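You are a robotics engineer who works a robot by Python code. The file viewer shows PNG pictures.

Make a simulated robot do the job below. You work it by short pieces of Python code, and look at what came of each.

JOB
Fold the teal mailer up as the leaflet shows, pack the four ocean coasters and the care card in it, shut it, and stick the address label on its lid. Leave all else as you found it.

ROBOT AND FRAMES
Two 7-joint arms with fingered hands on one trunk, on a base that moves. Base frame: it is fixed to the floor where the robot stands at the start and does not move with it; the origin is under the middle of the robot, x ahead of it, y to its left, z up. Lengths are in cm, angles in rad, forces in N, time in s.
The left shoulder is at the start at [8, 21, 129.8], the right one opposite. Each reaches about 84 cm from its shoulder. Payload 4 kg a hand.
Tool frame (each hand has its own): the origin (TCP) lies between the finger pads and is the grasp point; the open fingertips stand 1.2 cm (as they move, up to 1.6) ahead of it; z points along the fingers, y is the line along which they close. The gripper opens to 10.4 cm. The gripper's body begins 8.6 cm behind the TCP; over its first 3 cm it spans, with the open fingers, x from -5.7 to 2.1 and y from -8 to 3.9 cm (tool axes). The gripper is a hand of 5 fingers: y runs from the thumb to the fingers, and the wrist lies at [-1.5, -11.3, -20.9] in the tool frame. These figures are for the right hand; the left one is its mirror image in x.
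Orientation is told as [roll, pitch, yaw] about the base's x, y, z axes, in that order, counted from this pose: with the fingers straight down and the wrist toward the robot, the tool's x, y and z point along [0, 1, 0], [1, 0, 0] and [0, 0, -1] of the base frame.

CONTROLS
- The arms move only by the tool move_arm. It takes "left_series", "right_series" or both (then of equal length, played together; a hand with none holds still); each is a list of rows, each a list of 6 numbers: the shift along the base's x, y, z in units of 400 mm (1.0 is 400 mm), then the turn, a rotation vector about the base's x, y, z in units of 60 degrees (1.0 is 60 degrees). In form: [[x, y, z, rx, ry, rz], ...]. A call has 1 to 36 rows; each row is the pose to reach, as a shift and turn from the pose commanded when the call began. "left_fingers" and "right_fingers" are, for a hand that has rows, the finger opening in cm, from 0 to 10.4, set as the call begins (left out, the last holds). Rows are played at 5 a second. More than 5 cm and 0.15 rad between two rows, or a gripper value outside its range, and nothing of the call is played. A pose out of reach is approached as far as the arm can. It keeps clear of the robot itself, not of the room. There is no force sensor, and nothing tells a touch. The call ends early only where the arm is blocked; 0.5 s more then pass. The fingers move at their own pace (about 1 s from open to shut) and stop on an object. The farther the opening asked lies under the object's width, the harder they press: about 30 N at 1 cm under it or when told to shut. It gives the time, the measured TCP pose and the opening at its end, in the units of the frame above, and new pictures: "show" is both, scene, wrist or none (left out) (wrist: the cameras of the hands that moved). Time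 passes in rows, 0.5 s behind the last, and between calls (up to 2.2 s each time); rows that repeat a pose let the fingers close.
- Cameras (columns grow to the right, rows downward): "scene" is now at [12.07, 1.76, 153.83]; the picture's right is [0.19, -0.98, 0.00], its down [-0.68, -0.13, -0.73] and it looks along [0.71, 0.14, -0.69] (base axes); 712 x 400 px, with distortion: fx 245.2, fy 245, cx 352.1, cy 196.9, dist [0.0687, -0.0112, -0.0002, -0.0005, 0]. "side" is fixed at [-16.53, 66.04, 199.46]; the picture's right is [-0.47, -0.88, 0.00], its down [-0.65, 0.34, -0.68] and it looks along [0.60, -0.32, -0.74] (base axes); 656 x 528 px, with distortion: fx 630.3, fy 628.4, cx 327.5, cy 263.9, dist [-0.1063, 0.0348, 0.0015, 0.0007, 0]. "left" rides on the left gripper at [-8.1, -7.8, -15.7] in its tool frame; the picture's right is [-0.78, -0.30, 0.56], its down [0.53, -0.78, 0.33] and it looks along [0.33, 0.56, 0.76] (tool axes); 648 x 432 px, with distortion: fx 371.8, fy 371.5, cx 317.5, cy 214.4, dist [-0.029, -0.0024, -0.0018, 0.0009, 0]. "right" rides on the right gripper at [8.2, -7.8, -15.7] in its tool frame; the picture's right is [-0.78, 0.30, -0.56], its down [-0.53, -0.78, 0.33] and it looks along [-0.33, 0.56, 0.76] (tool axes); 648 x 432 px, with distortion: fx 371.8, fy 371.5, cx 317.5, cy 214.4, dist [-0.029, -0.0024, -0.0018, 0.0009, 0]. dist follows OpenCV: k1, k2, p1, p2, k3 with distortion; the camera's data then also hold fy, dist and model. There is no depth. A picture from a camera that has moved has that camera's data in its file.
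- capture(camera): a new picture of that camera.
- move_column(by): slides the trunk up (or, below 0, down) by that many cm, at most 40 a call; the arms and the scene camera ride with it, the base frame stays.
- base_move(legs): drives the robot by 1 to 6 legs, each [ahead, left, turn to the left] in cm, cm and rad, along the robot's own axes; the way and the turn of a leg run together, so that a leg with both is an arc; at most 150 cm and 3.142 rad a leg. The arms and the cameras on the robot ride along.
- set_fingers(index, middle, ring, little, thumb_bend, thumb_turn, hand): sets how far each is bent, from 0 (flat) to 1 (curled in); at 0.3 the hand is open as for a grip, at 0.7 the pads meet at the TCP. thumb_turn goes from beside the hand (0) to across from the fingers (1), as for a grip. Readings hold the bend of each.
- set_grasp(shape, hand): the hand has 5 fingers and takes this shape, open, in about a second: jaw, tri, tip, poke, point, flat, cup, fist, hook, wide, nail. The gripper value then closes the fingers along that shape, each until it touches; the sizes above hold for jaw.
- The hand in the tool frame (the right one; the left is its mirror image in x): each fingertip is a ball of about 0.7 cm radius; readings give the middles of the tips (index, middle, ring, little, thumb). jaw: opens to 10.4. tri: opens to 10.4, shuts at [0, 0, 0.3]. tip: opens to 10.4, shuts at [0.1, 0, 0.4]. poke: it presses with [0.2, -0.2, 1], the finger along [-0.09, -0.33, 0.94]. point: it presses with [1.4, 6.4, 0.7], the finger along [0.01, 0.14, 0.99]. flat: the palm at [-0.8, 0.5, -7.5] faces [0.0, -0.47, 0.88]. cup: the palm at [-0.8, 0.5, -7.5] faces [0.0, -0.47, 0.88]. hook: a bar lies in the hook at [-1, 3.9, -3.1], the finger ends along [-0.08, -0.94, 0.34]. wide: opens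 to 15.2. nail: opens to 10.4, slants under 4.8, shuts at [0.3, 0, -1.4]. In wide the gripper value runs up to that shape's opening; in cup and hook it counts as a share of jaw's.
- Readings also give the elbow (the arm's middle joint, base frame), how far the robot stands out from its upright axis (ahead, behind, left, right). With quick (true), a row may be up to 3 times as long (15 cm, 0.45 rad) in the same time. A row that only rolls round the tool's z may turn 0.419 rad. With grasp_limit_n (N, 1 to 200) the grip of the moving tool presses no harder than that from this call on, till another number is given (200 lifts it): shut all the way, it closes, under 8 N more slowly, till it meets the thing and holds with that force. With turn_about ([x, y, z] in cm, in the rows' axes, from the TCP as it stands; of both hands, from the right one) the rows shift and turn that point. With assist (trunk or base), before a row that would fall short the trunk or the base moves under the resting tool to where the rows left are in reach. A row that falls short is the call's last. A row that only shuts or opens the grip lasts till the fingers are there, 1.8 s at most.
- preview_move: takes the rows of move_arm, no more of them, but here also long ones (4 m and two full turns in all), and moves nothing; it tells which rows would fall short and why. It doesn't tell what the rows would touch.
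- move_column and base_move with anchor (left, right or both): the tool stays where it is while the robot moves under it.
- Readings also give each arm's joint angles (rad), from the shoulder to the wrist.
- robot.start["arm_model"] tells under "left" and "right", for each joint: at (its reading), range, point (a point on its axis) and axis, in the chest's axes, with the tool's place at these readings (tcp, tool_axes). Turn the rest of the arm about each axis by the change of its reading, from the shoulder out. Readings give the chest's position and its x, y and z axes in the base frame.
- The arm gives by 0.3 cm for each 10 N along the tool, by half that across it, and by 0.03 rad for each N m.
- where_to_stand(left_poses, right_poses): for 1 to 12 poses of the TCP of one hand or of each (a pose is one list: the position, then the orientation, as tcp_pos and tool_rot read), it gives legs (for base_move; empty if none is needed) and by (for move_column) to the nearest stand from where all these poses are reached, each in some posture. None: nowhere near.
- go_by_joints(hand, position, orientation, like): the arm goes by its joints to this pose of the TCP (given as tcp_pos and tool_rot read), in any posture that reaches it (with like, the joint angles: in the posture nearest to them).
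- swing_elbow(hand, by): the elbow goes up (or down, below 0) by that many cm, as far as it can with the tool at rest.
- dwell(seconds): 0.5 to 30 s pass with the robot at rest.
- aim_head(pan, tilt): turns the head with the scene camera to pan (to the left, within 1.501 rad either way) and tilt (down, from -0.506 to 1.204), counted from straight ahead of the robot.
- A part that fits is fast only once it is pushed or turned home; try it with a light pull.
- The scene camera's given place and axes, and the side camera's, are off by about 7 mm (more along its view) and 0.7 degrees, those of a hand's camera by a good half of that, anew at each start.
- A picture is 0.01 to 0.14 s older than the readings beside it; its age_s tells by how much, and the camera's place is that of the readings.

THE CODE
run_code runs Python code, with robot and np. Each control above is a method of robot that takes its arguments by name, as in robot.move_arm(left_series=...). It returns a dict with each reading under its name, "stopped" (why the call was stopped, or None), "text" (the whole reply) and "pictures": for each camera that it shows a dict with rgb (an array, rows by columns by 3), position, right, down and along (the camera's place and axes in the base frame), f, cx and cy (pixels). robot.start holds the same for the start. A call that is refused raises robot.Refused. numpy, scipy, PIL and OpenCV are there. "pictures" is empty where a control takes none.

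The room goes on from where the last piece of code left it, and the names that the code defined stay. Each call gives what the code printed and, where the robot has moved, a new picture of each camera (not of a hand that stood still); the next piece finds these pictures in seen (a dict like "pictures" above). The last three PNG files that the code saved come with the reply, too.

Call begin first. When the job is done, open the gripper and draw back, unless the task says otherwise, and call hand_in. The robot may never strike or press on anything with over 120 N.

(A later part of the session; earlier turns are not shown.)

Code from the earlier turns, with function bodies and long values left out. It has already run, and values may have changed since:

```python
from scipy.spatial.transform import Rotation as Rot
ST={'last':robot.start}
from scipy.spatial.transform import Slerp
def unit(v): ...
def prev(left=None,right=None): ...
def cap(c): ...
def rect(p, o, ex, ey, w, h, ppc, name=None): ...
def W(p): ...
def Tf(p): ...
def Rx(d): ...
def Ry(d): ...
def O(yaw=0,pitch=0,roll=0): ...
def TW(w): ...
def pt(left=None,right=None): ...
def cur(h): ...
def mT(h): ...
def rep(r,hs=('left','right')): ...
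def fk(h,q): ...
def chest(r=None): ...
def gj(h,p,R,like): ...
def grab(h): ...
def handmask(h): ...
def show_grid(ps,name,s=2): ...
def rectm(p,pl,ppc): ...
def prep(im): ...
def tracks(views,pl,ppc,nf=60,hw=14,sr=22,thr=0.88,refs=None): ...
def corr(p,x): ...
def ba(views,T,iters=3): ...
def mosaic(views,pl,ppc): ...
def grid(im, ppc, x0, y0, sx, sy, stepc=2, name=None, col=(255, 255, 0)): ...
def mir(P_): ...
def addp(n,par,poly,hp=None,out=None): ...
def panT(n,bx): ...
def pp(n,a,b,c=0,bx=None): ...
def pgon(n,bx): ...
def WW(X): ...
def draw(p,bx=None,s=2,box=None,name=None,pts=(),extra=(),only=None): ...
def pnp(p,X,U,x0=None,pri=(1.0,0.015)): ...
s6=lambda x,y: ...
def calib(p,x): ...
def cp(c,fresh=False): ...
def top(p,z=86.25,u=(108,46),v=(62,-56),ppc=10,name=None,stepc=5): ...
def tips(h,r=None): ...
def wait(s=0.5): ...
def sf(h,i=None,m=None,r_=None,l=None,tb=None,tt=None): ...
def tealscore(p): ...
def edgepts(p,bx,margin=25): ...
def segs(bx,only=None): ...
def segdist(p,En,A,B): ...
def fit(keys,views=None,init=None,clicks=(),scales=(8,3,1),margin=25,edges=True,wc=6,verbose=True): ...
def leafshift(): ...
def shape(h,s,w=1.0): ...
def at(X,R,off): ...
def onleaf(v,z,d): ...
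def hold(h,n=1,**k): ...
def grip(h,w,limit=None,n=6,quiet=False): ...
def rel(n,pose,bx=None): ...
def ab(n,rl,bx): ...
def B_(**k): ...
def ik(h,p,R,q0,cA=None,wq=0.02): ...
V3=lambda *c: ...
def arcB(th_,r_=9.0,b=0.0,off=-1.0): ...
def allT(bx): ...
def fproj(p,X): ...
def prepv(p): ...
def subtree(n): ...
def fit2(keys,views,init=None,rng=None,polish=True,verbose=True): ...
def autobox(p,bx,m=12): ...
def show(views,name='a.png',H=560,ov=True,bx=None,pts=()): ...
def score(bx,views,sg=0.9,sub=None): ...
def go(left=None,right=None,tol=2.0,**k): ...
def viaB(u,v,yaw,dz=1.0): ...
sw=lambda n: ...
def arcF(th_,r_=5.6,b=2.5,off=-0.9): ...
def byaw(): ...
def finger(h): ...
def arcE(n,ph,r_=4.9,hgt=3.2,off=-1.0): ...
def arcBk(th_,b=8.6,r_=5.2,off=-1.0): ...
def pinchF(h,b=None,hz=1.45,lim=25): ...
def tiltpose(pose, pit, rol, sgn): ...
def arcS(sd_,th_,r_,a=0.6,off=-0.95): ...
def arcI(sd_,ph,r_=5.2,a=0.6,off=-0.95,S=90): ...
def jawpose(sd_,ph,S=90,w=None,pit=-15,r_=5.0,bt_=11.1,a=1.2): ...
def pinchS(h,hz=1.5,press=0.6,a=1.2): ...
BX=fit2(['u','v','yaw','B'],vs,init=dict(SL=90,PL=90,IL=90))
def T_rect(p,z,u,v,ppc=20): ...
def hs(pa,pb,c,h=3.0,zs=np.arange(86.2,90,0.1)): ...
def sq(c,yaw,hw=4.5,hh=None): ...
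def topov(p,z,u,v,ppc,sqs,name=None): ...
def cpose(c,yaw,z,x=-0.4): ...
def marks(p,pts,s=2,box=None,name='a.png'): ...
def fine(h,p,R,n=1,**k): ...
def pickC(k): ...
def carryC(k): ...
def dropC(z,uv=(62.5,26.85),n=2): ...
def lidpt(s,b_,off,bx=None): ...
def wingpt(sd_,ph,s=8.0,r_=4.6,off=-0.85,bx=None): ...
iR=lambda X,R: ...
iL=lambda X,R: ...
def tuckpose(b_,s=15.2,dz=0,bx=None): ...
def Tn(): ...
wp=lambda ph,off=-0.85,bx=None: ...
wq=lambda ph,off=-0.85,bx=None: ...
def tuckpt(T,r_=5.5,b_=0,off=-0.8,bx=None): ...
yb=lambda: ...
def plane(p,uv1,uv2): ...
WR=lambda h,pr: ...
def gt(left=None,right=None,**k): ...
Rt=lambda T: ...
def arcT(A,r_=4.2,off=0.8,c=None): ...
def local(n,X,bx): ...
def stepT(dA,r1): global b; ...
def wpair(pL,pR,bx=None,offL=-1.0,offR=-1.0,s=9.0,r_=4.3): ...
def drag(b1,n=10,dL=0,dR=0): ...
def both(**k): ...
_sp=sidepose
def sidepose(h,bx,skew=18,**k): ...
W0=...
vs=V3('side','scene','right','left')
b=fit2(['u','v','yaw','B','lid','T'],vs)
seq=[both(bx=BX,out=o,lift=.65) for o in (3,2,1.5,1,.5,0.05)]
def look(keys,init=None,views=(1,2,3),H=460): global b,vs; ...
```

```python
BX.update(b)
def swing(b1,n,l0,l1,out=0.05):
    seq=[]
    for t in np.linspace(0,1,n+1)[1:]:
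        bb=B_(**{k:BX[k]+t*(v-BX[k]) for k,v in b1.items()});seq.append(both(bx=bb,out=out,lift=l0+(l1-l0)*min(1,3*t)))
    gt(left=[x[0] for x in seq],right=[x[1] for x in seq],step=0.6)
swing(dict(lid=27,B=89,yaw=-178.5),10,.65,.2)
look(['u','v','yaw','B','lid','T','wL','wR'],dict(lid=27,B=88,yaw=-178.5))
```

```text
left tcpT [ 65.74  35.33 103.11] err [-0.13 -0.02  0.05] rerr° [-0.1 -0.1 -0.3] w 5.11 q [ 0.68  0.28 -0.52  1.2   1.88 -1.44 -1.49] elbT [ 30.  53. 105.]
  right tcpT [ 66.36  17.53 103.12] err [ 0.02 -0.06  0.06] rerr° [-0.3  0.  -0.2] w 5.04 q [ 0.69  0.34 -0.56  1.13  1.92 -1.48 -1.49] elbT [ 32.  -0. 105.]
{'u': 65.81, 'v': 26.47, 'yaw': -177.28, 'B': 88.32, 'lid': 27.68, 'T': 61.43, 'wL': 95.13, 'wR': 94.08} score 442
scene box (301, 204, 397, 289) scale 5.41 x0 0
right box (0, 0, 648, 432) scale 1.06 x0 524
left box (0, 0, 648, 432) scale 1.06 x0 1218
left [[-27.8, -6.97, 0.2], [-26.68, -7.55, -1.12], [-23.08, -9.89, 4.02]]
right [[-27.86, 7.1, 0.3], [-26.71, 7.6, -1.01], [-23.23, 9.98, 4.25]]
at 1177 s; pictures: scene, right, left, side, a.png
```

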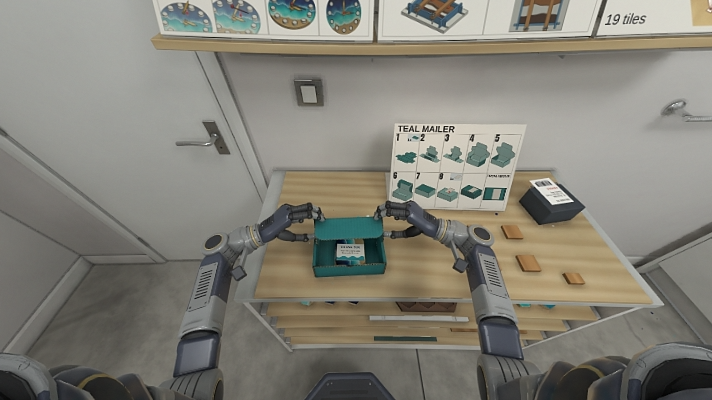

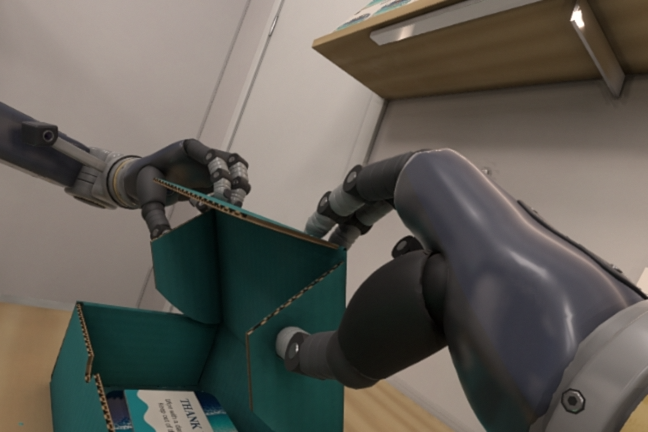

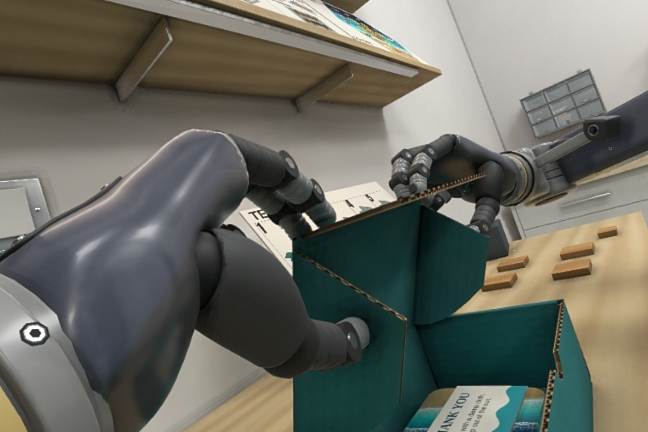

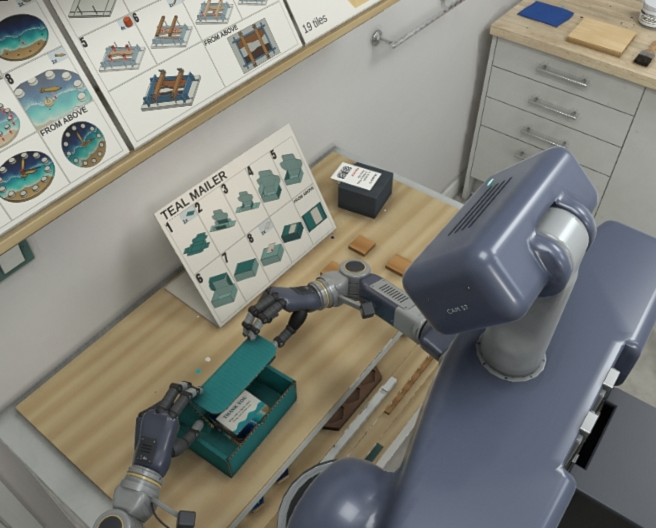

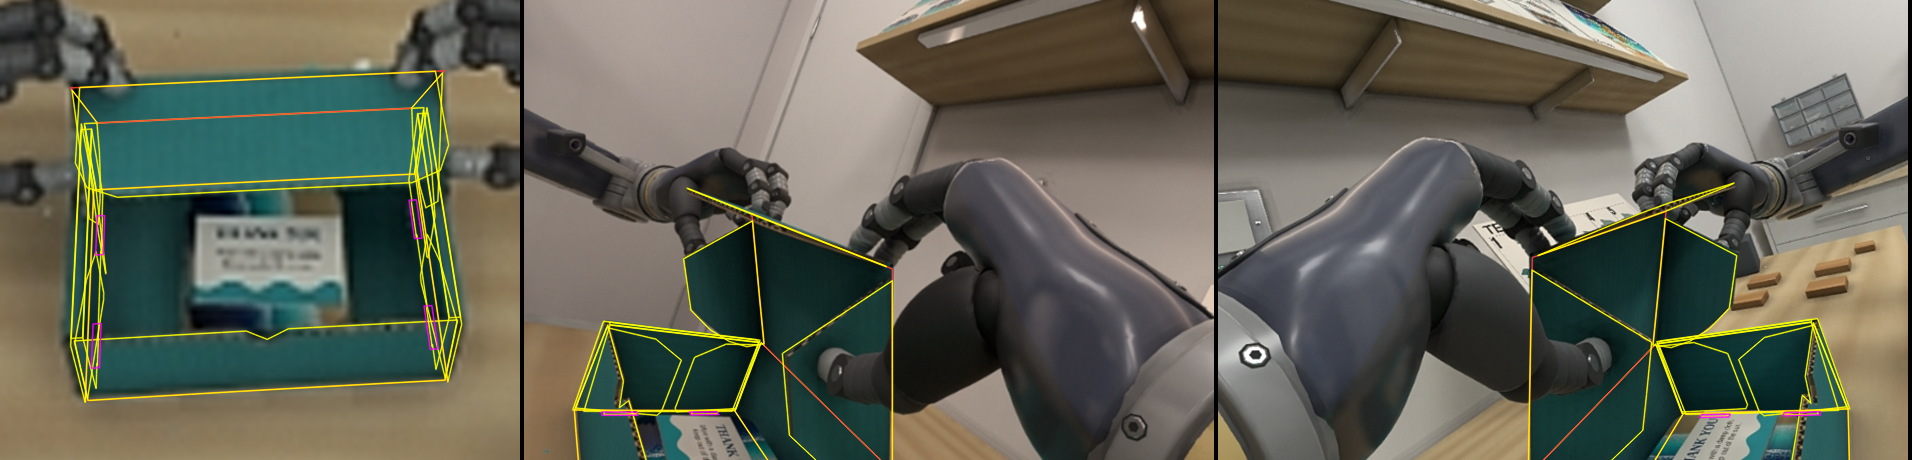

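```python
BX.update(b)
swing(dict(lid=52,B=89,yaw=-178.5),10,.2,.2)
look(['u','v','yaw','B','lid','T','F'],dict(lid=52,B=89,yaw=-178,F=89))
```

```text
left tcpT [62.12 35.16 99.45] err [-0.1  -0.1   0.15] rerr° [ 0.1 -0.2  0. ] w 5.1 q [ 0.69  0.2  -0.47  1.07  1.94 -1.64 -2.08] elbT [ 28.  51. 104.]
  right tcpT [62.66 17.33 99.2 ] err [-0.03 -0.17 -0.1 ] rerr° [-0.1 -0.1  0. ] w 4.99 q [ 0.69  0.28 -0.51  0.98  1.97 -1.69 -2.08] elbT [ 30.   1. 105.]
{'u': 65.99, 'v': 26.42, 'yaw': -177.56, 'B': 89.65, 'lid': 51.59, 'T': 63.69, 'F': 89.2} score 389
scene box (301, 210, 397, 288) scale 5.90 x0 0
right box (0, 0, 648, 432) scale 1.06 x0 570
left box (0, 0, 648, 432) scale 1.06 x0 1264
left [[-27.96, -7.12, 0.29], [-26.85, -7.63, -1.06], [-23.27, -9.92, 4.11]]
right [[-27.75, 6.98, 0.54], [-26.8, 7.54, -0.79], [-23.32, 9.98, 4.46]]
at 1180 s; pictures: scene, right, left, side, a.png
```

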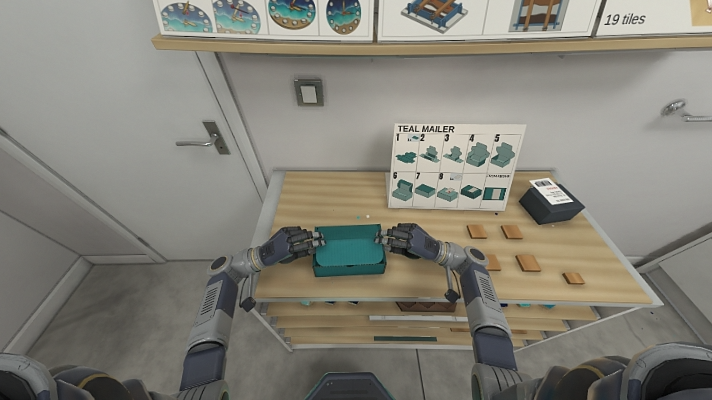

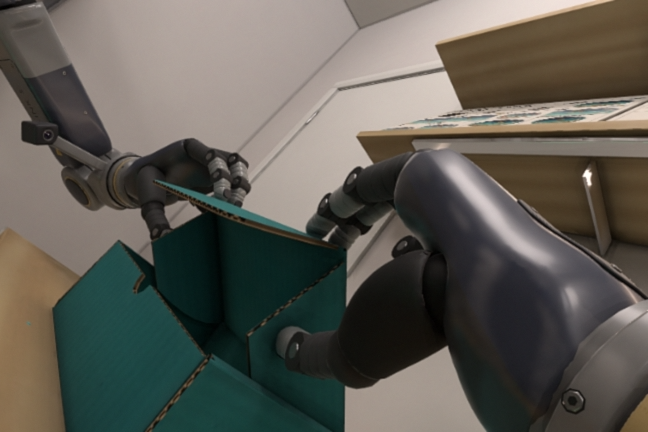

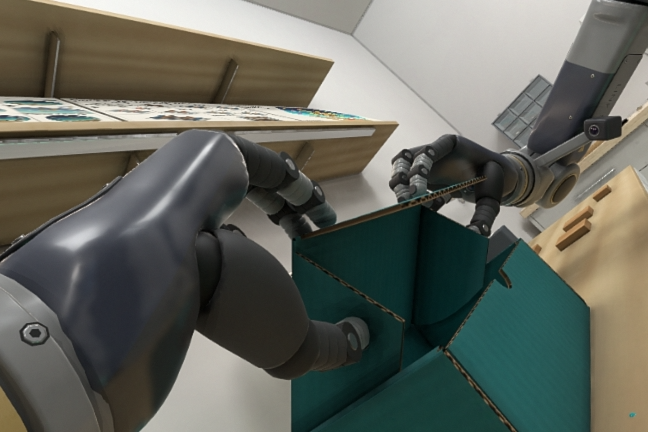

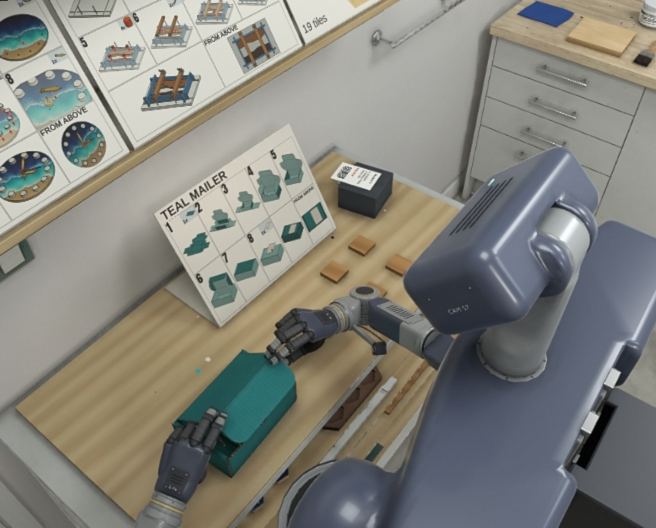

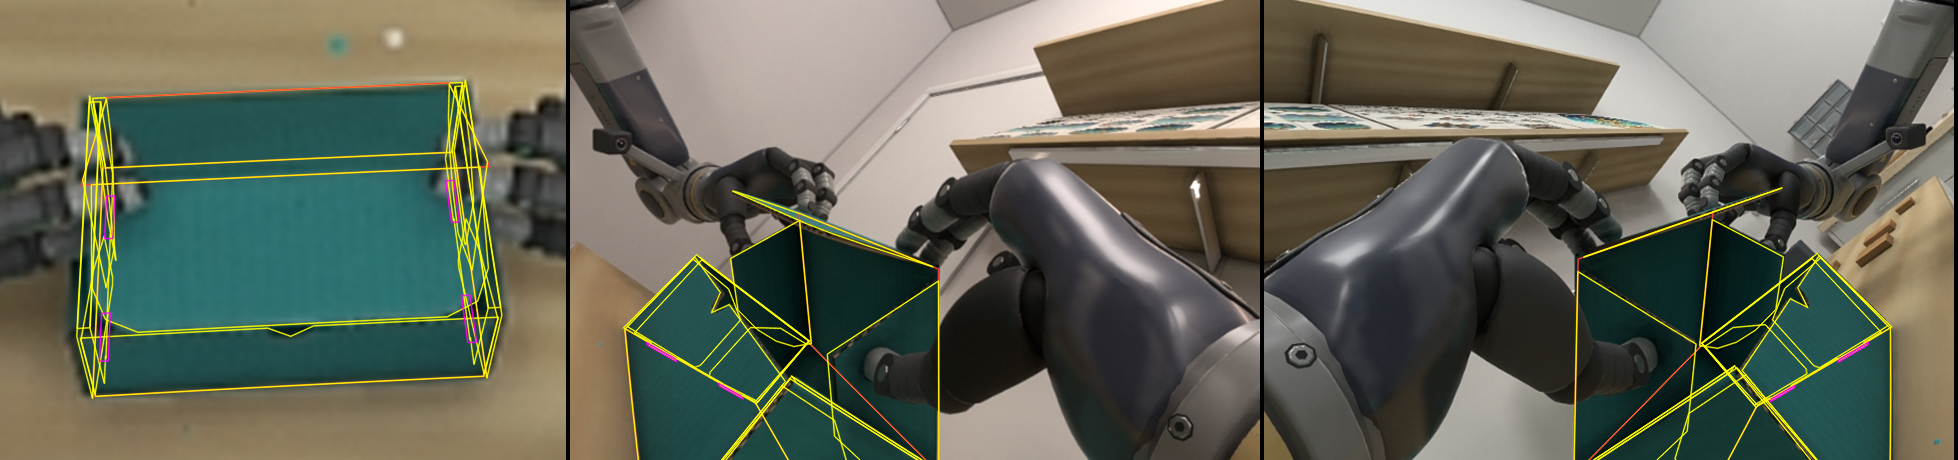

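```python
BX.update(b);BX.update(wL=88,wR=88,yaw=-178)
pl,Rl_=cur('left');pr,Rr_=cur('right');bax=panT('base',BX)[0][:,1]
gt(left=[(pl-0.8*bax,Rl_)],right=[(pr+0.8*bax,Rr_)],step=0.4)
gt(right=[(pr+1.5*bax+[0,0,0.8],Rr_),(pr+7*bax+[0,0,3],Rr_)],step=1.5)
gt(right=[((58,8,108),O(55,-25)),((58,12,110),O(20,-10))],step=2.5)
look(['u','v','yaw','B','lid','T','F'],views=(0,2,3))
```

```text
left tcpT [62.23 36.2  99.27] err [ 0.04  0.14 -0.03] rerr° [ 0.2 -0.1 -0.1] w 5.05 q [ 0.75  0.22 -0.53  1.06  1.95 -1.65 -2.07] elbT [ 29.  52. 104.]
  right tcpT [62.76 16.64 99.29] err [ 0.05 -0.06 -0.01] rerr° [-0.1  0.  -0.1] w 5.05 q [ 0.7   0.29 -0.5   0.98  1.96 -1.71 -2.07] elbT [ 30.   0. 104.]
  right tcpT [ 62.85  10.5  102.32] err [-0.07 -0.    0.02] rerr° [ 0.   0.  -0.1] w 5.01 q [ 0.83  0.37 -0.5   0.98  1.98 -1.81 -1.96] elbT [ 31.  -1. 105.]
  right tcpT [ 57.85  12.02 110.06] err [-0.15  0.02  0.06] rerr° [-0.2  0.1  0. ] w 5.01 q [ 0.71  0.17 -0.73  2.35  0.32 -1.66 -0.12] elbT [ 28.   2. 104.]
{'u': 66.14, 'v': 26.46, 'yaw': -177.47, 'B': 90.22, 'lid': 51.16, 'T': 66.0, 'F': 87.95} score 387
side box (159, 336, 307, 488) scale 3.03 x0 0
right box (0, 0, 648, 432) scale 1.06 x0 452
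left box (0, 0, 648, 432) scale 1.06 x0 1146
left [[-27.79, -8.13, 0.33], [-26.68, -8.64, -1.02], [-23.1, -10.96, 4.09]]
right [[-34.31, 12.3, -5.1], [-33.77, 13.93, -5.47], [-38.22, 14.94, -0.71]]
at 1186 s; pictures: scene, right, left, side, a.png
```

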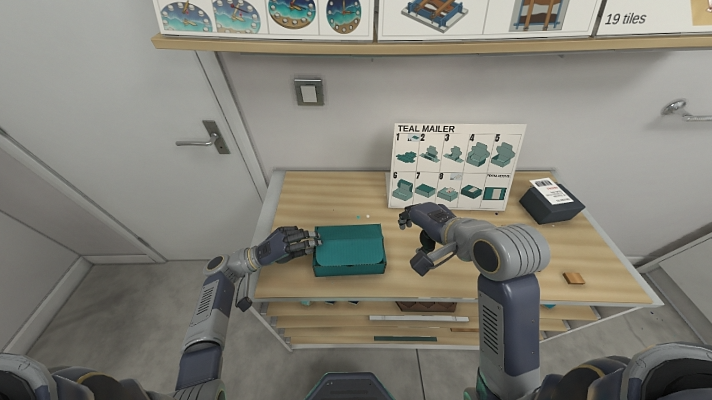

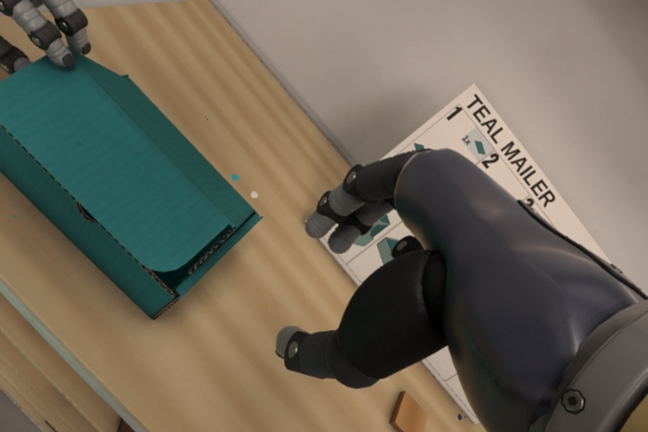

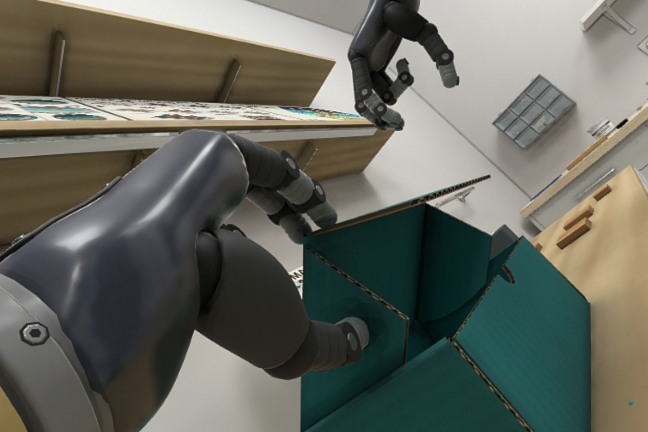

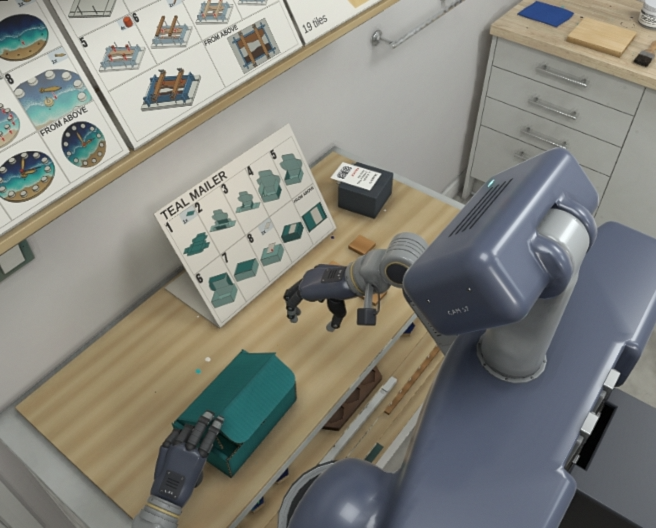

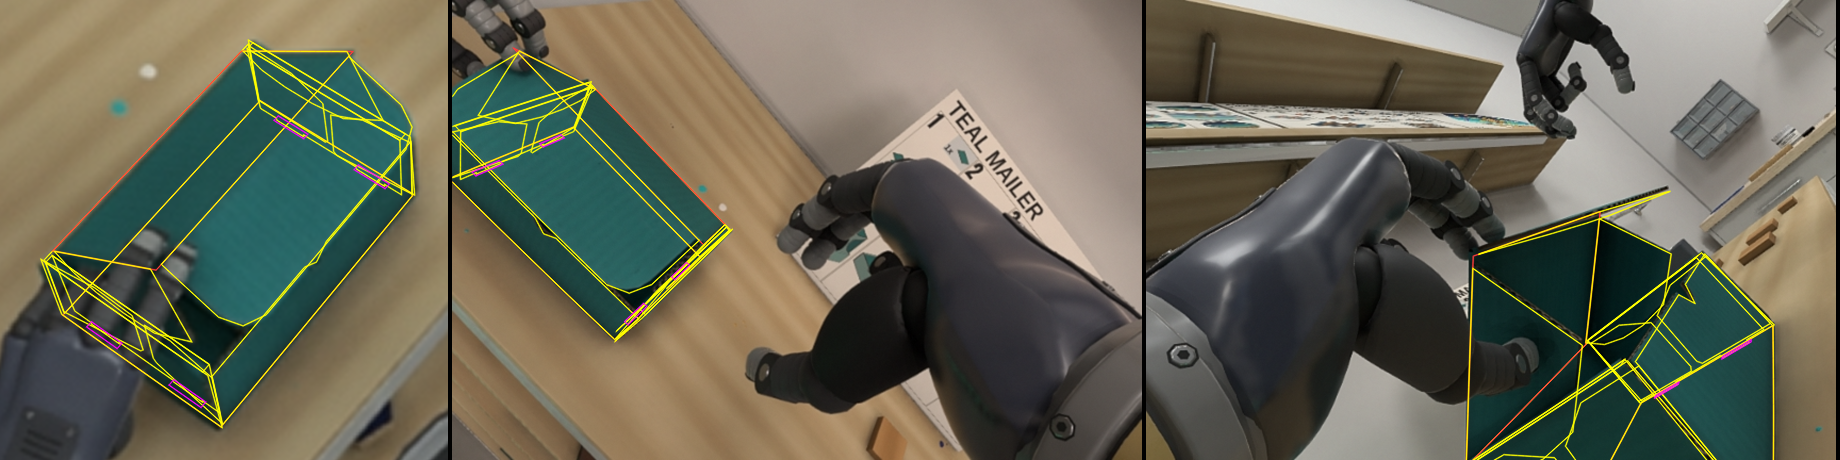

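```python
BX.update(b);BX['T']=62;BX['F']=88.5
def toppose(bx,sf_=6.5,rt=4.2,offt=-0.9,offf=-0.9,b_=0.5):
    Pf=pp('lid',-13.8-sf_,b_,offf,bx);Pt=pp('T',-26.75-rt,b_,offt,bx)
    y=unit(Pf-Pt);x=-panT('lid',bx)[0][:,1];z=np.cross(x,y);R=np.column_stack([x,y,z])
    return ((Pt+Pf)/2-0.35*z,R),np.linalg.norm(Pf-Pt)
for th_,T_ in ((52,62),(55,85),(57,107),(68,107)):
    (p,R),d=toppose(B_(lid=th_,T=T_));print(p,d,np.degrees(np.arcsin(R[2,1])).round(1),pp('T',-33.2,0,0,B_(lid=th_,T=T_)),pp('F',13.75,3,0))
(p,R),d=toppose(B_(lid=51.5),offt=-1.4)
print(d,R)
pt(right=[(p+[0,0,10],R),(p,R)])
gt(right=[(p+[0,0,10],R)],rf=d-1.6,step=2.5)
gt(right=[(p+[0,0,1.5],R)],step=1.5)
fine('right',p,R,step=0.4)
look(['u','v','yaw','B','lid','T','F'],views=(0,2,3))
print(local('T',tips('right')[4],b))
```

```text
[63.41 25.84 99.65] 10.122451812438145 -13.4 [56.7  26.04 98.74] [59.39 23.16 93.4 ]
[63.43 25.84 98.39] 9.194588528109094 -1.8 [58.06 26.1  95.88] [59.39 23.16 93.4 ]
[63.85 25.86 97.54] 7.989230586957938 7.6 [60.18 26.2  94.25] [59.39 23.16 93.4 ]
[63.24 25.83 95.75] 7.989230586957943 18.6 [60.26 26.2  91.83] [59.39 23.16 93.4 ]
10.434870304060547 [[-0.04  0.96 -0.28]
 [ 1.    0.04 -0.01]
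 [-0.   -0.28 -0.96]]
every row is in reach
right fingertips at the last pose, as now bent (base frame): [[48.3, 52.8, 98.7], [49.1, 51.2, 98.7], [48.0, 48.8, 105.4], [48.6, 47.8, 106.1], [43.2, 49.0, 100.6]]
  right tcpT [ 63.46  25.76 109.92] err [ 0.09 -0.08 -0.04] rerr° [-0.1  0.4  0.3] w 8.81 q [ 0.02  0.87 -0.74  1.67  0.39 -2.01  0.79] elbT [ 48.   4. 113.]
  right tcpT [ 63.22  25.64 101.36] err [-0.16 -0.2  -0.1 ] rerr° [-0.1  0.4  0.3] w 8.81 q [ 0.09  0.67 -0.85  1.63  0.27 -1.79  0.77] elbT [ 43.   3. 110.]
fine right [63.19 25.84 99.91] want [63.37 25.84 99.96]
{'u': 66.02, 'v': 26.66, 'yaw': -177.31, 'B': 90.49, 'lid': 50.94, 'T': 64.51, 'F': 87.96} score 326
side box (159, 337, 307, 489) scale 3.03 x0 0
right box (0, 0, 648, 432) scale 1.06 x0 452
left box (0, 0, 648, 432) scale 1.06 x0 1146
left [[-27.53, -7.91, 0.1], [-26.51, -8.41, -1.1], [-22.94, -10.75, 4.01]]
right [[-20.36, -0.14, -0.65], [-20.36, 1.62, -0.68], [-30.02, 0.73, 3.05]]
[-30.91   0.73  -1.63]
at 1192 s; pictures: scene, right, side, a.png
```

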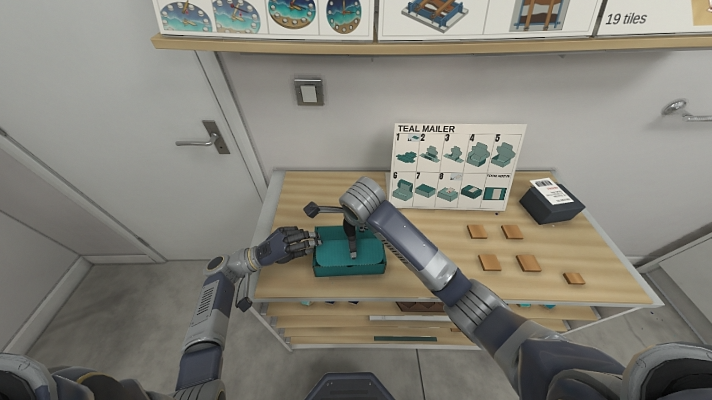

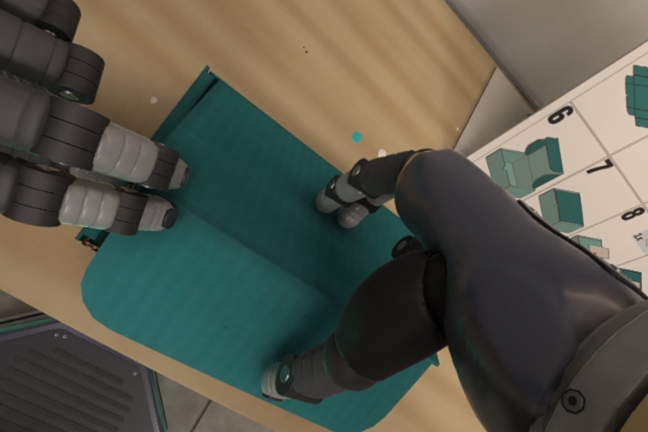

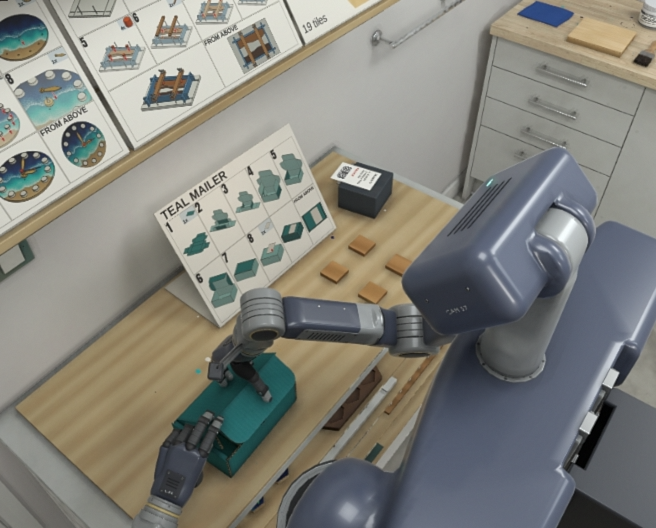

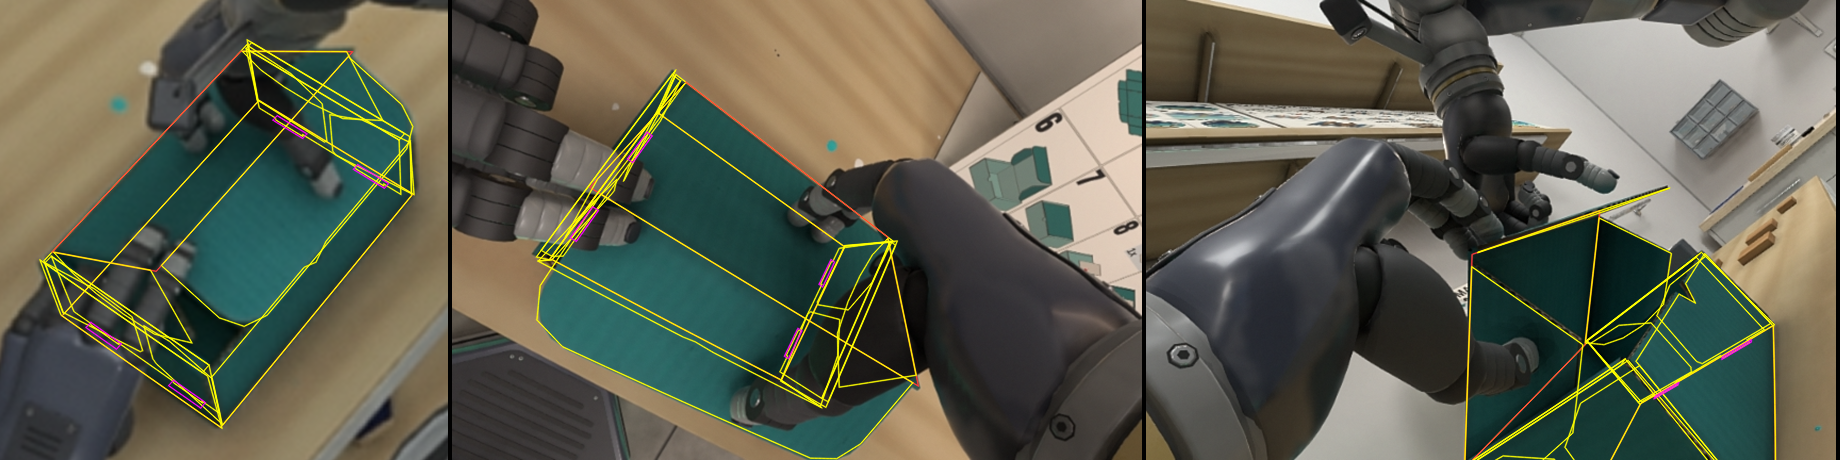

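```python
pl,Rl_=cur('left')
gt(left=[(pl-0.7*bax+[0,0,0.6],Rl_),(pl-7*bax+[0,0,3],Rl_)],step=1.0)
gt(left=[((62,52,104),O(-80,-20))],step=2.5)
finger('left')
look(['u','v','yaw','B','lid','T','F'],views=(0,2,3))
```

```text
left tcpT [ 61.95  43.02 102.3 ] err [ 0.   -0.03 -0.  ] rerr° [ 0.2 -0.  -0.1] w 5.12 q [ 0.85  0.29 -0.46  1.07  1.93 -1.8  -1.95] elbT [ 29.  53. 105.]
  left tcpT [ 62.26  52.11 103.79] err [ 0.26  0.11 -0.21] rerr° [ 0.1  0.4 -0.2] w 5.12 q [ 0.96  0.61 -0.61  1.39  1.4  -1.87 -1.37] elbT [ 34.  62. 108.]
[0.0, 1.0, 1.0, 1.0, 0.99, 0.87] [[-1.18, 9.59, -2.45], [1.03, -0.68, -5.71], [2.49, -1.02, -6.18], [3.73, -1.01, -6.72], [-1.82, 3.06, -2.73]]
{'u': 66.1, 'v': 26.58, 'yaw': -177.02, 'B': 90.31, 'lid': 50.83, 'T': 62.85, 'F': 87.94} score 371
side box (159, 336, 307, 489) scale 3.01 x0 0
right box (0, 0, 648, 432) scale 1.06 x0 449
left box (0, 0, 648, 432) scale 1.06 x0 1143
left [[-31.1, -17.4, -6.51], [-30.09, -28.35, -6.76], [-30.93, -23.51, -4.13]]
right [[-20.47, -0.31, -0.72], [-20.48, 1.34, -0.8], [-30.11, 0.51, 3.04]]
at 1201 s; pictures: scene, left, side, a.png
```

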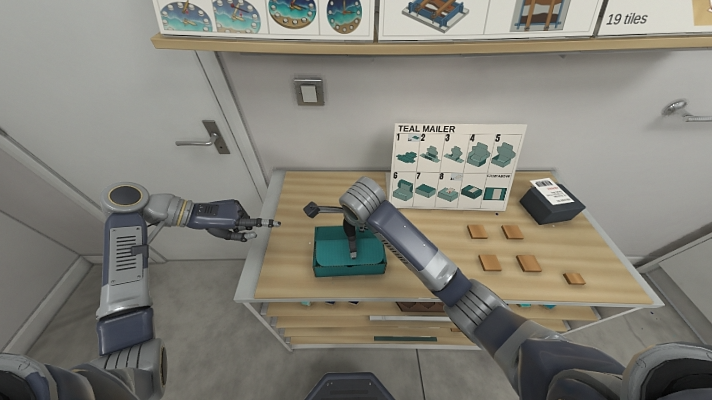

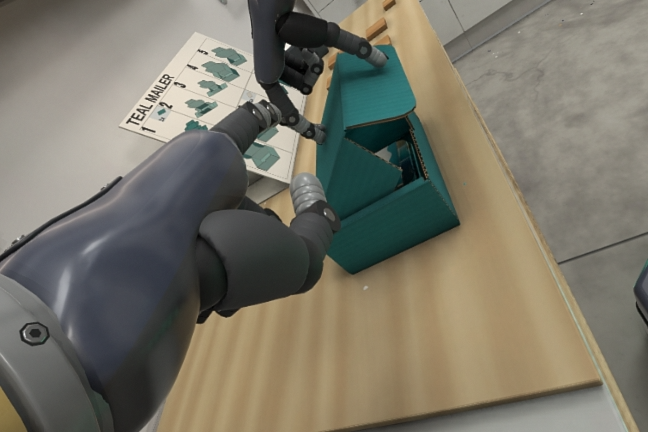

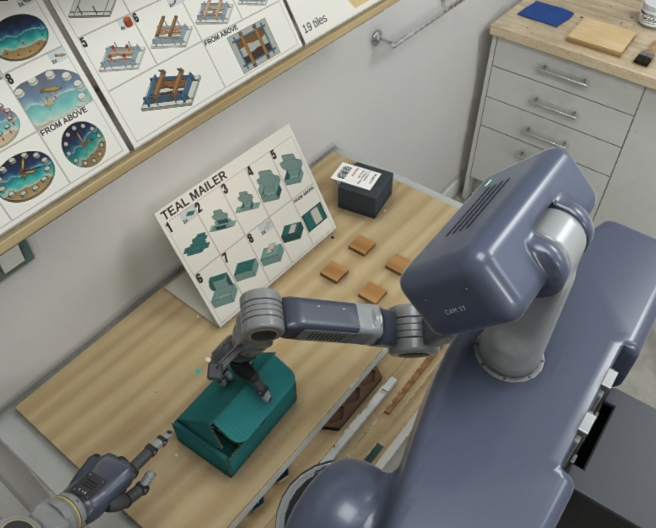

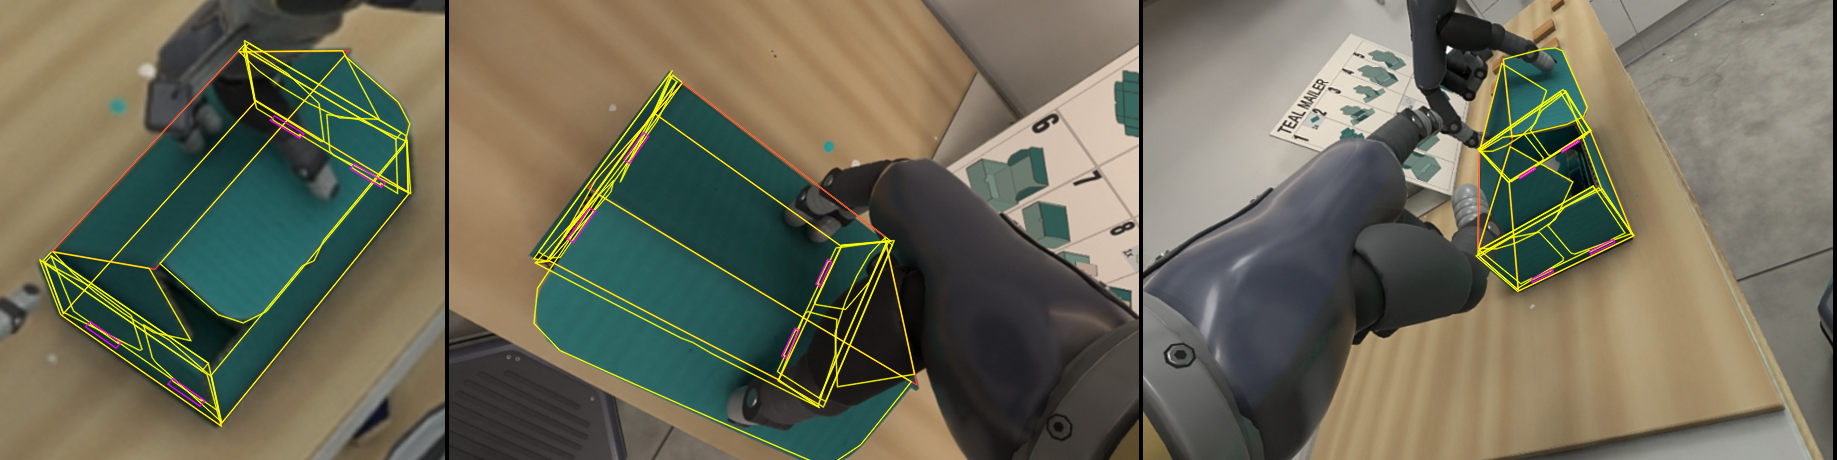

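```python
BX.update(b)
RL_=O(-95,10)
X=lidpt(7.5,-6.5,-1.0)
gt(left=[iL(X+[2,8,5],O(-90,0)),iL(X+[1,0.5,1.5],RL_)],step=2)
gt(left=[iL(X,RL_)],step=0.5)
p,R=cur('right');gt(right=[(p+[0.5,0,2],R),(p+[0,0,9],R)],step=1.5)
shape('right','jaw')
(p,R),d=toppose(B_(lid=51),offt=-1.5,offf=-0.8)
gt(right=[(p+[0,0,7],R)],rf=d-1.55,step=2.5);wait(0.5)
print(ST['last']['right_fingertips'],d)
gt(right=[(p+[0,0,1.5],R)],step=1.5)
fine('right',p,R,step=0.4)
look(['u','v','yaw','B','lid','T','F'],views=(0,2,3))
```

```text
left tcpT [70.31 43.43 99.37] err [ 0.03 -0.01 -0.28] rerr° [ 0.1 -0.1 -0.3] w 5.04 q [ 0.5   0.9  -0.85  1.15  1.11 -1.68 -1.3 ] elbT [ 45.  60. 114.]
  left tcpT [69.29 42.8  98.01] err [ 0.01 -0.14 -0.14] rerr° [ 0.  -0.1 -0.3] w 5.04 q [ 0.51  0.85 -0.87  1.19  1.08 -1.66 -1.3 ] elbT [ 44.  60. 113.]
  right tcpT [ 63.23  25.8  109.25] err [ 0.05 -0.03  0.08] rerr° [-0.1  0.1  0.4] w 8.84 q [ 0.03  0.85 -0.76  1.68  0.38 -2.    0.8 ] elbT [ 47.   4. 113.]
  right tcpT [ 63.28  25.96 107.03] err [-0.05  0.02  0.03] rerr° [-0.2  0.3  0.4] w 8.93 q [ 0.04  0.81 -0.78  1.65  0.37 -1.95  0.78] elbT [ 47.   4. 112.]
[[0.64, 5.13, 0.47], [-1.07, 5.14, 0.46], [-2.75, 5.32, -0.08], [-4.29, 5.11, -1.55], [-0.03, -5.27, 0.3]] 10.43830959225334
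  right tcpT [ 63.44  25.86 101.33] err [ 0.11 -0.08 -0.17] rerr° [-0.2  0.3  0.4] w 8.89 q [ 0.07  0.68 -0.84  1.61  0.28 -1.8   0.76] elbT [ 43.   3. 110.]
fine right [63.53 25.97 99.88] want [ 63.33  25.94 100.  ]
{'u': 65.4, 'v': 26.65, 'yaw': -174.76, 'B': 92.16, 'lid': 43.76, 'T': 69.9, 'F': 88.58} score 336
side box (162, 337, 308, 491) scale 2.99 x0 0
right box (0, 0, 648, 432) scale 1.06 x0 441
left box (0, 0, 648, 432) scale 1.06 x0 1135
left [[-20.5, -5.92, -0.99], [-21.06, -15.11, -7.3], [-21.0, -12.53, -2.37]]
right [[-19.48, 0.04, -0.73], [-19.52, 1.75, -0.7], [-28.84, 0.36, 3.85]]
at 1214 s; pictures: scene, left, side, a.png
```

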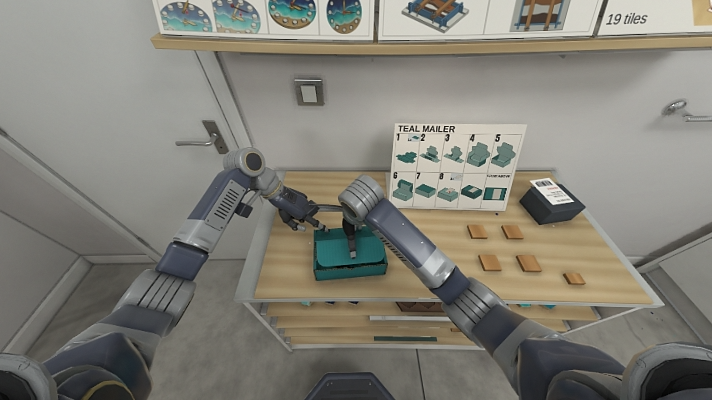

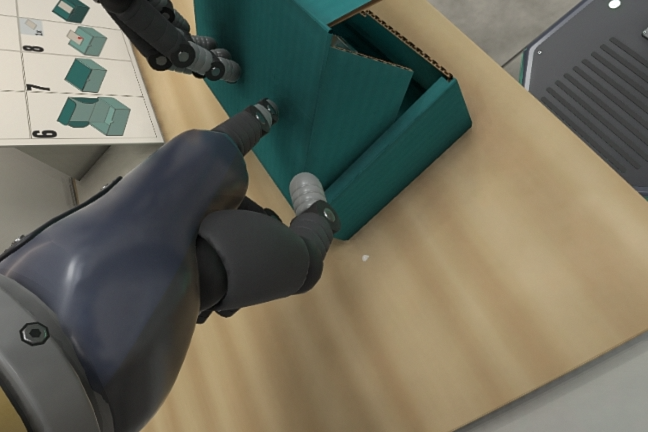

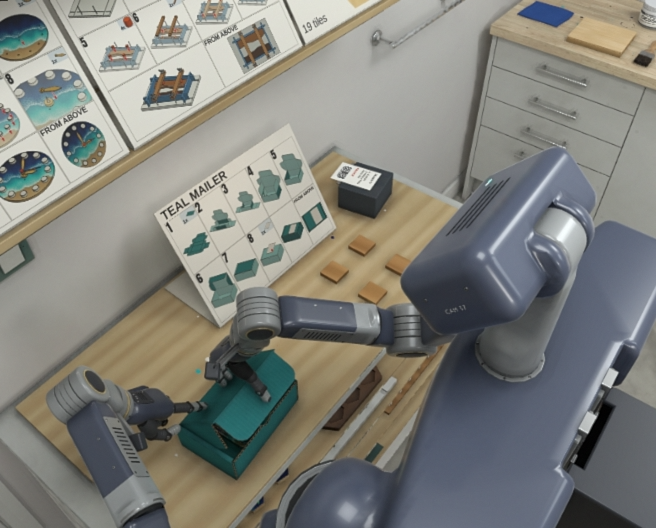

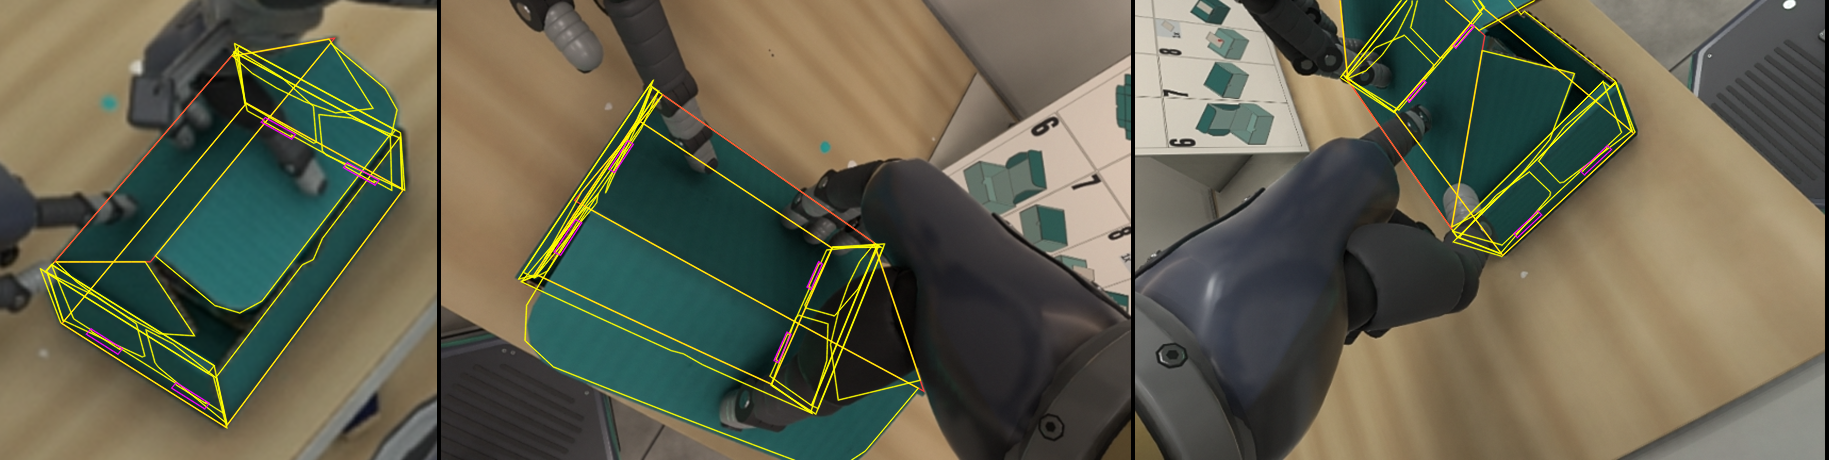

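```python
BX.update(b)
Rb=O(-96+yb(),0)
Xb=pp('base',-7.75,0.3,4.9)
print(Xb)
pl,Rl_=cur('left')
w=[(pl+[1.5,1,1.5],Rl_),iL(Xb+[2.2,10,7],Rb),iL(Xb+[2,3,1],Rb),iL(Xb+[1.2,0,0],Rb)]
pt(left=w)
gt(left=w,step=1.5)
gt(left=[iL(Xb+[0.1,0,0],Rb)],step=0.4)
look(['u','v','yaw','B','lid','T','F'],views=(0,2,3))
print(local('base',tips('left')[0],b),local('base',tips('left')[4],b))
```

```text
[73.15 27.06 91.25]
every row is in reach
left fingertips at the last pose, as now bent (base frame): [[55.6, 56.3, 91.3], [53.2, 66.8, 94.4], [54.5, 67.6, 94.9], [55.6, 68.1, 95.4], [52.3, 62.1, 91.4]]
  left tcpT [75.8  36.83 88.73] err [ 0.11  0.13 -0.02] rerr° [ 0.1  0.2 -0.3] w 5.21 q [ 0.19  0.94 -0.75  0.51  1.26 -1.31 -1.6 ] elbT [ 48.  54. 115.]
  left tcpT [74.76 36.68 88.69] err [ 0.18 -0.02 -0.06] rerr° [-0.1  0.2 -0.3] w 5.21 q [ 0.23  0.89 -0.76  0.61  1.24 -1.32 -1.56] elbT [ 47.  55. 114.]
{'u': 65.49, 'v': 26.62, 'yaw': -174.87, 'B': 92.22, 'lid': 44.87, 'T': 72.25, 'F': 88.51} score 317
side box (162, 337, 308, 491) scale 2.99 x0 0
right box (0, 0, 648, 432) scale 1.06 x0 441
left box (0, 0, 648, 432) scale 1.06 x0 1135
left [[-11.24, 0.43, 0.58], [-10.91, -9.76, -3.98], [-11.27, -6.34, 0.4]]
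right [[-19.85, -0.01, -0.67], [-19.7, 1.68, -0.76], [-28.68, 0.32, 3.53]]
[-7.91  0.43  4.92] [-8.01 -6.34  5.08]
at 1219 s; pictures: scene, left, side, a.png
```

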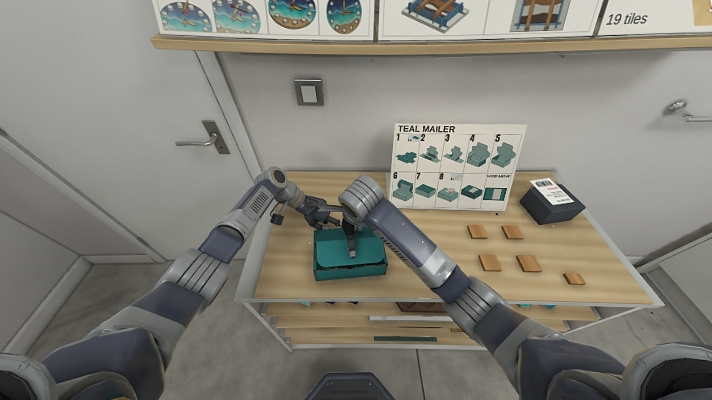

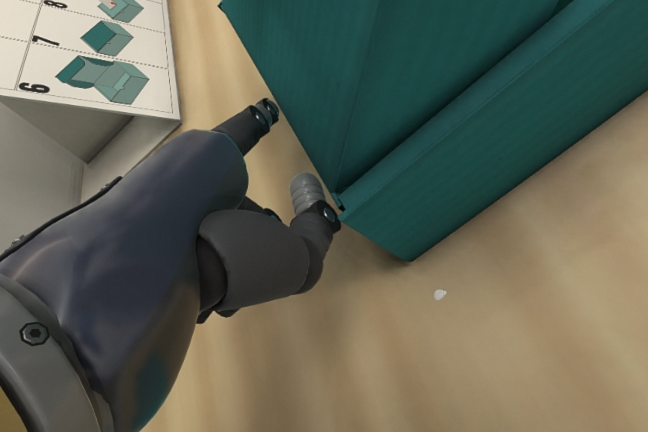

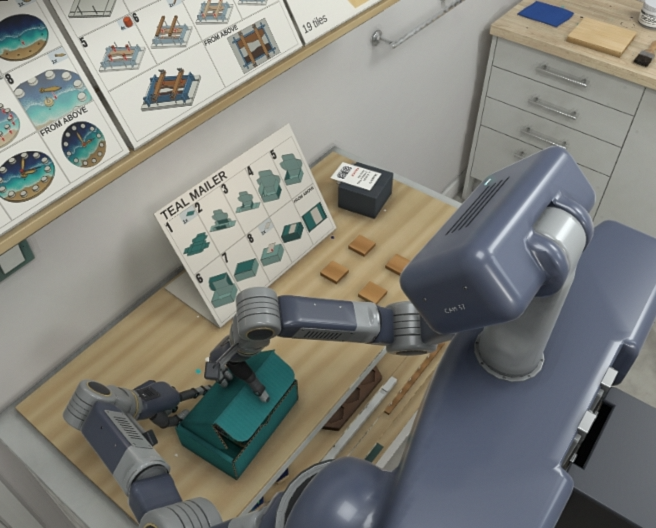

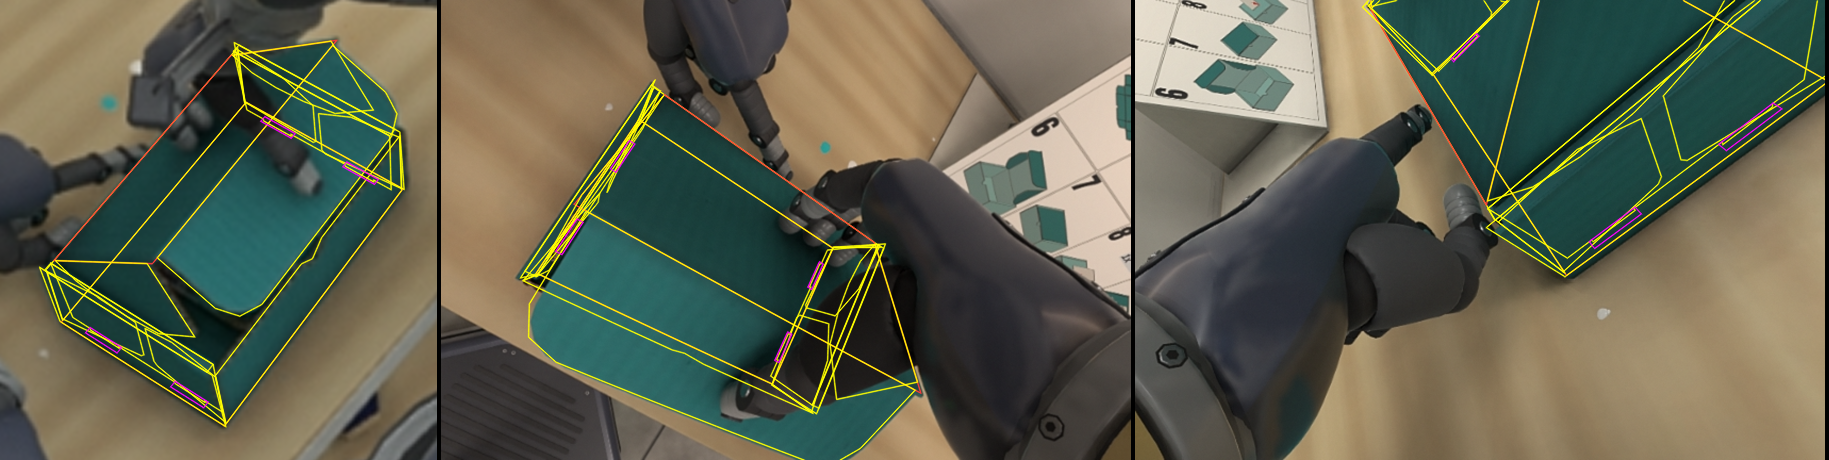

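```python
BX.update(b);print(local('T',tips('right')[4],b))
pl,Rl_=cur('left');gt(left=[(pl+[-0.35,0,0],Rl_)],quiet=True)
def stage(th_,T_,offt=-0.85,offf=-0.72,sf_=6.5,rt=4.0,n=4):
    (p,R),d=toppose(B_(lid=th_,T=T_),sf_=sf_,rt=rt,offt=offt,offf=offf)
    p0,R0_=cur('right');S=Slerp([0,1],Rot.from_matrix([R0_,R]))
    gt(right=[(p0+t*(p-p0),S(t).as_matrix()) for t in np.linspace(0,1,n+1)[1:]],rf=d-1.55,step=0.6,quiet=True)
    t_=np.array(ST['last']['right_fingertips']);print('2g',d,(t_[0,1]+t_[1,1])/2-t_[4,1],'err',(mT('right')[0]-p).round(2))
stage(50,78);stage(53,92)
look(['u','v','yaw','B','lid','T','F'],dict(lid=53,T=92),views=(0,2,3))
print(local('T',tips('right')[4],b),local('base',pp('T',-33.2,0,0,b),b),local('base',pp('F',13.75,3,0,b),b))
```

```text
[-30.7    0.32  -0.77]
2g 9.256169723968352 9.25 err [ 0.1  -0.16 -0.09]
2g 8.590699304248133 8.305 err [ 0.06 -0.03  0.04]
{'u': 65.23, 'v': 26.73, 'yaw': -175.52, 'B': 91.46, 'lid': 55.22, 'T': 93.49, 'F': 88.41} score 271
side box (162, 339, 309, 492) scale 3.01 x0 0
right box (0, 0, 648, 432) scale 1.06 x0 446
left box (0, 0, 648, 432) scale 1.06 x0 1140
left [[-11.69, 0.48, 1.11], [-10.71, -9.73, -3.29], [-11.76, -6.29, 0.96]]
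right [[-20.47, 0.09, -0.82], [-20.25, 1.75, -0.99], [-27.4, 0.7, 3.52]]
[-30.22   0.7   -0.86] [ 7.51 -0.    8.62] [6.9  3.   7.05]
at 1222 s; pictures: scene, right, left, side, a.png
```

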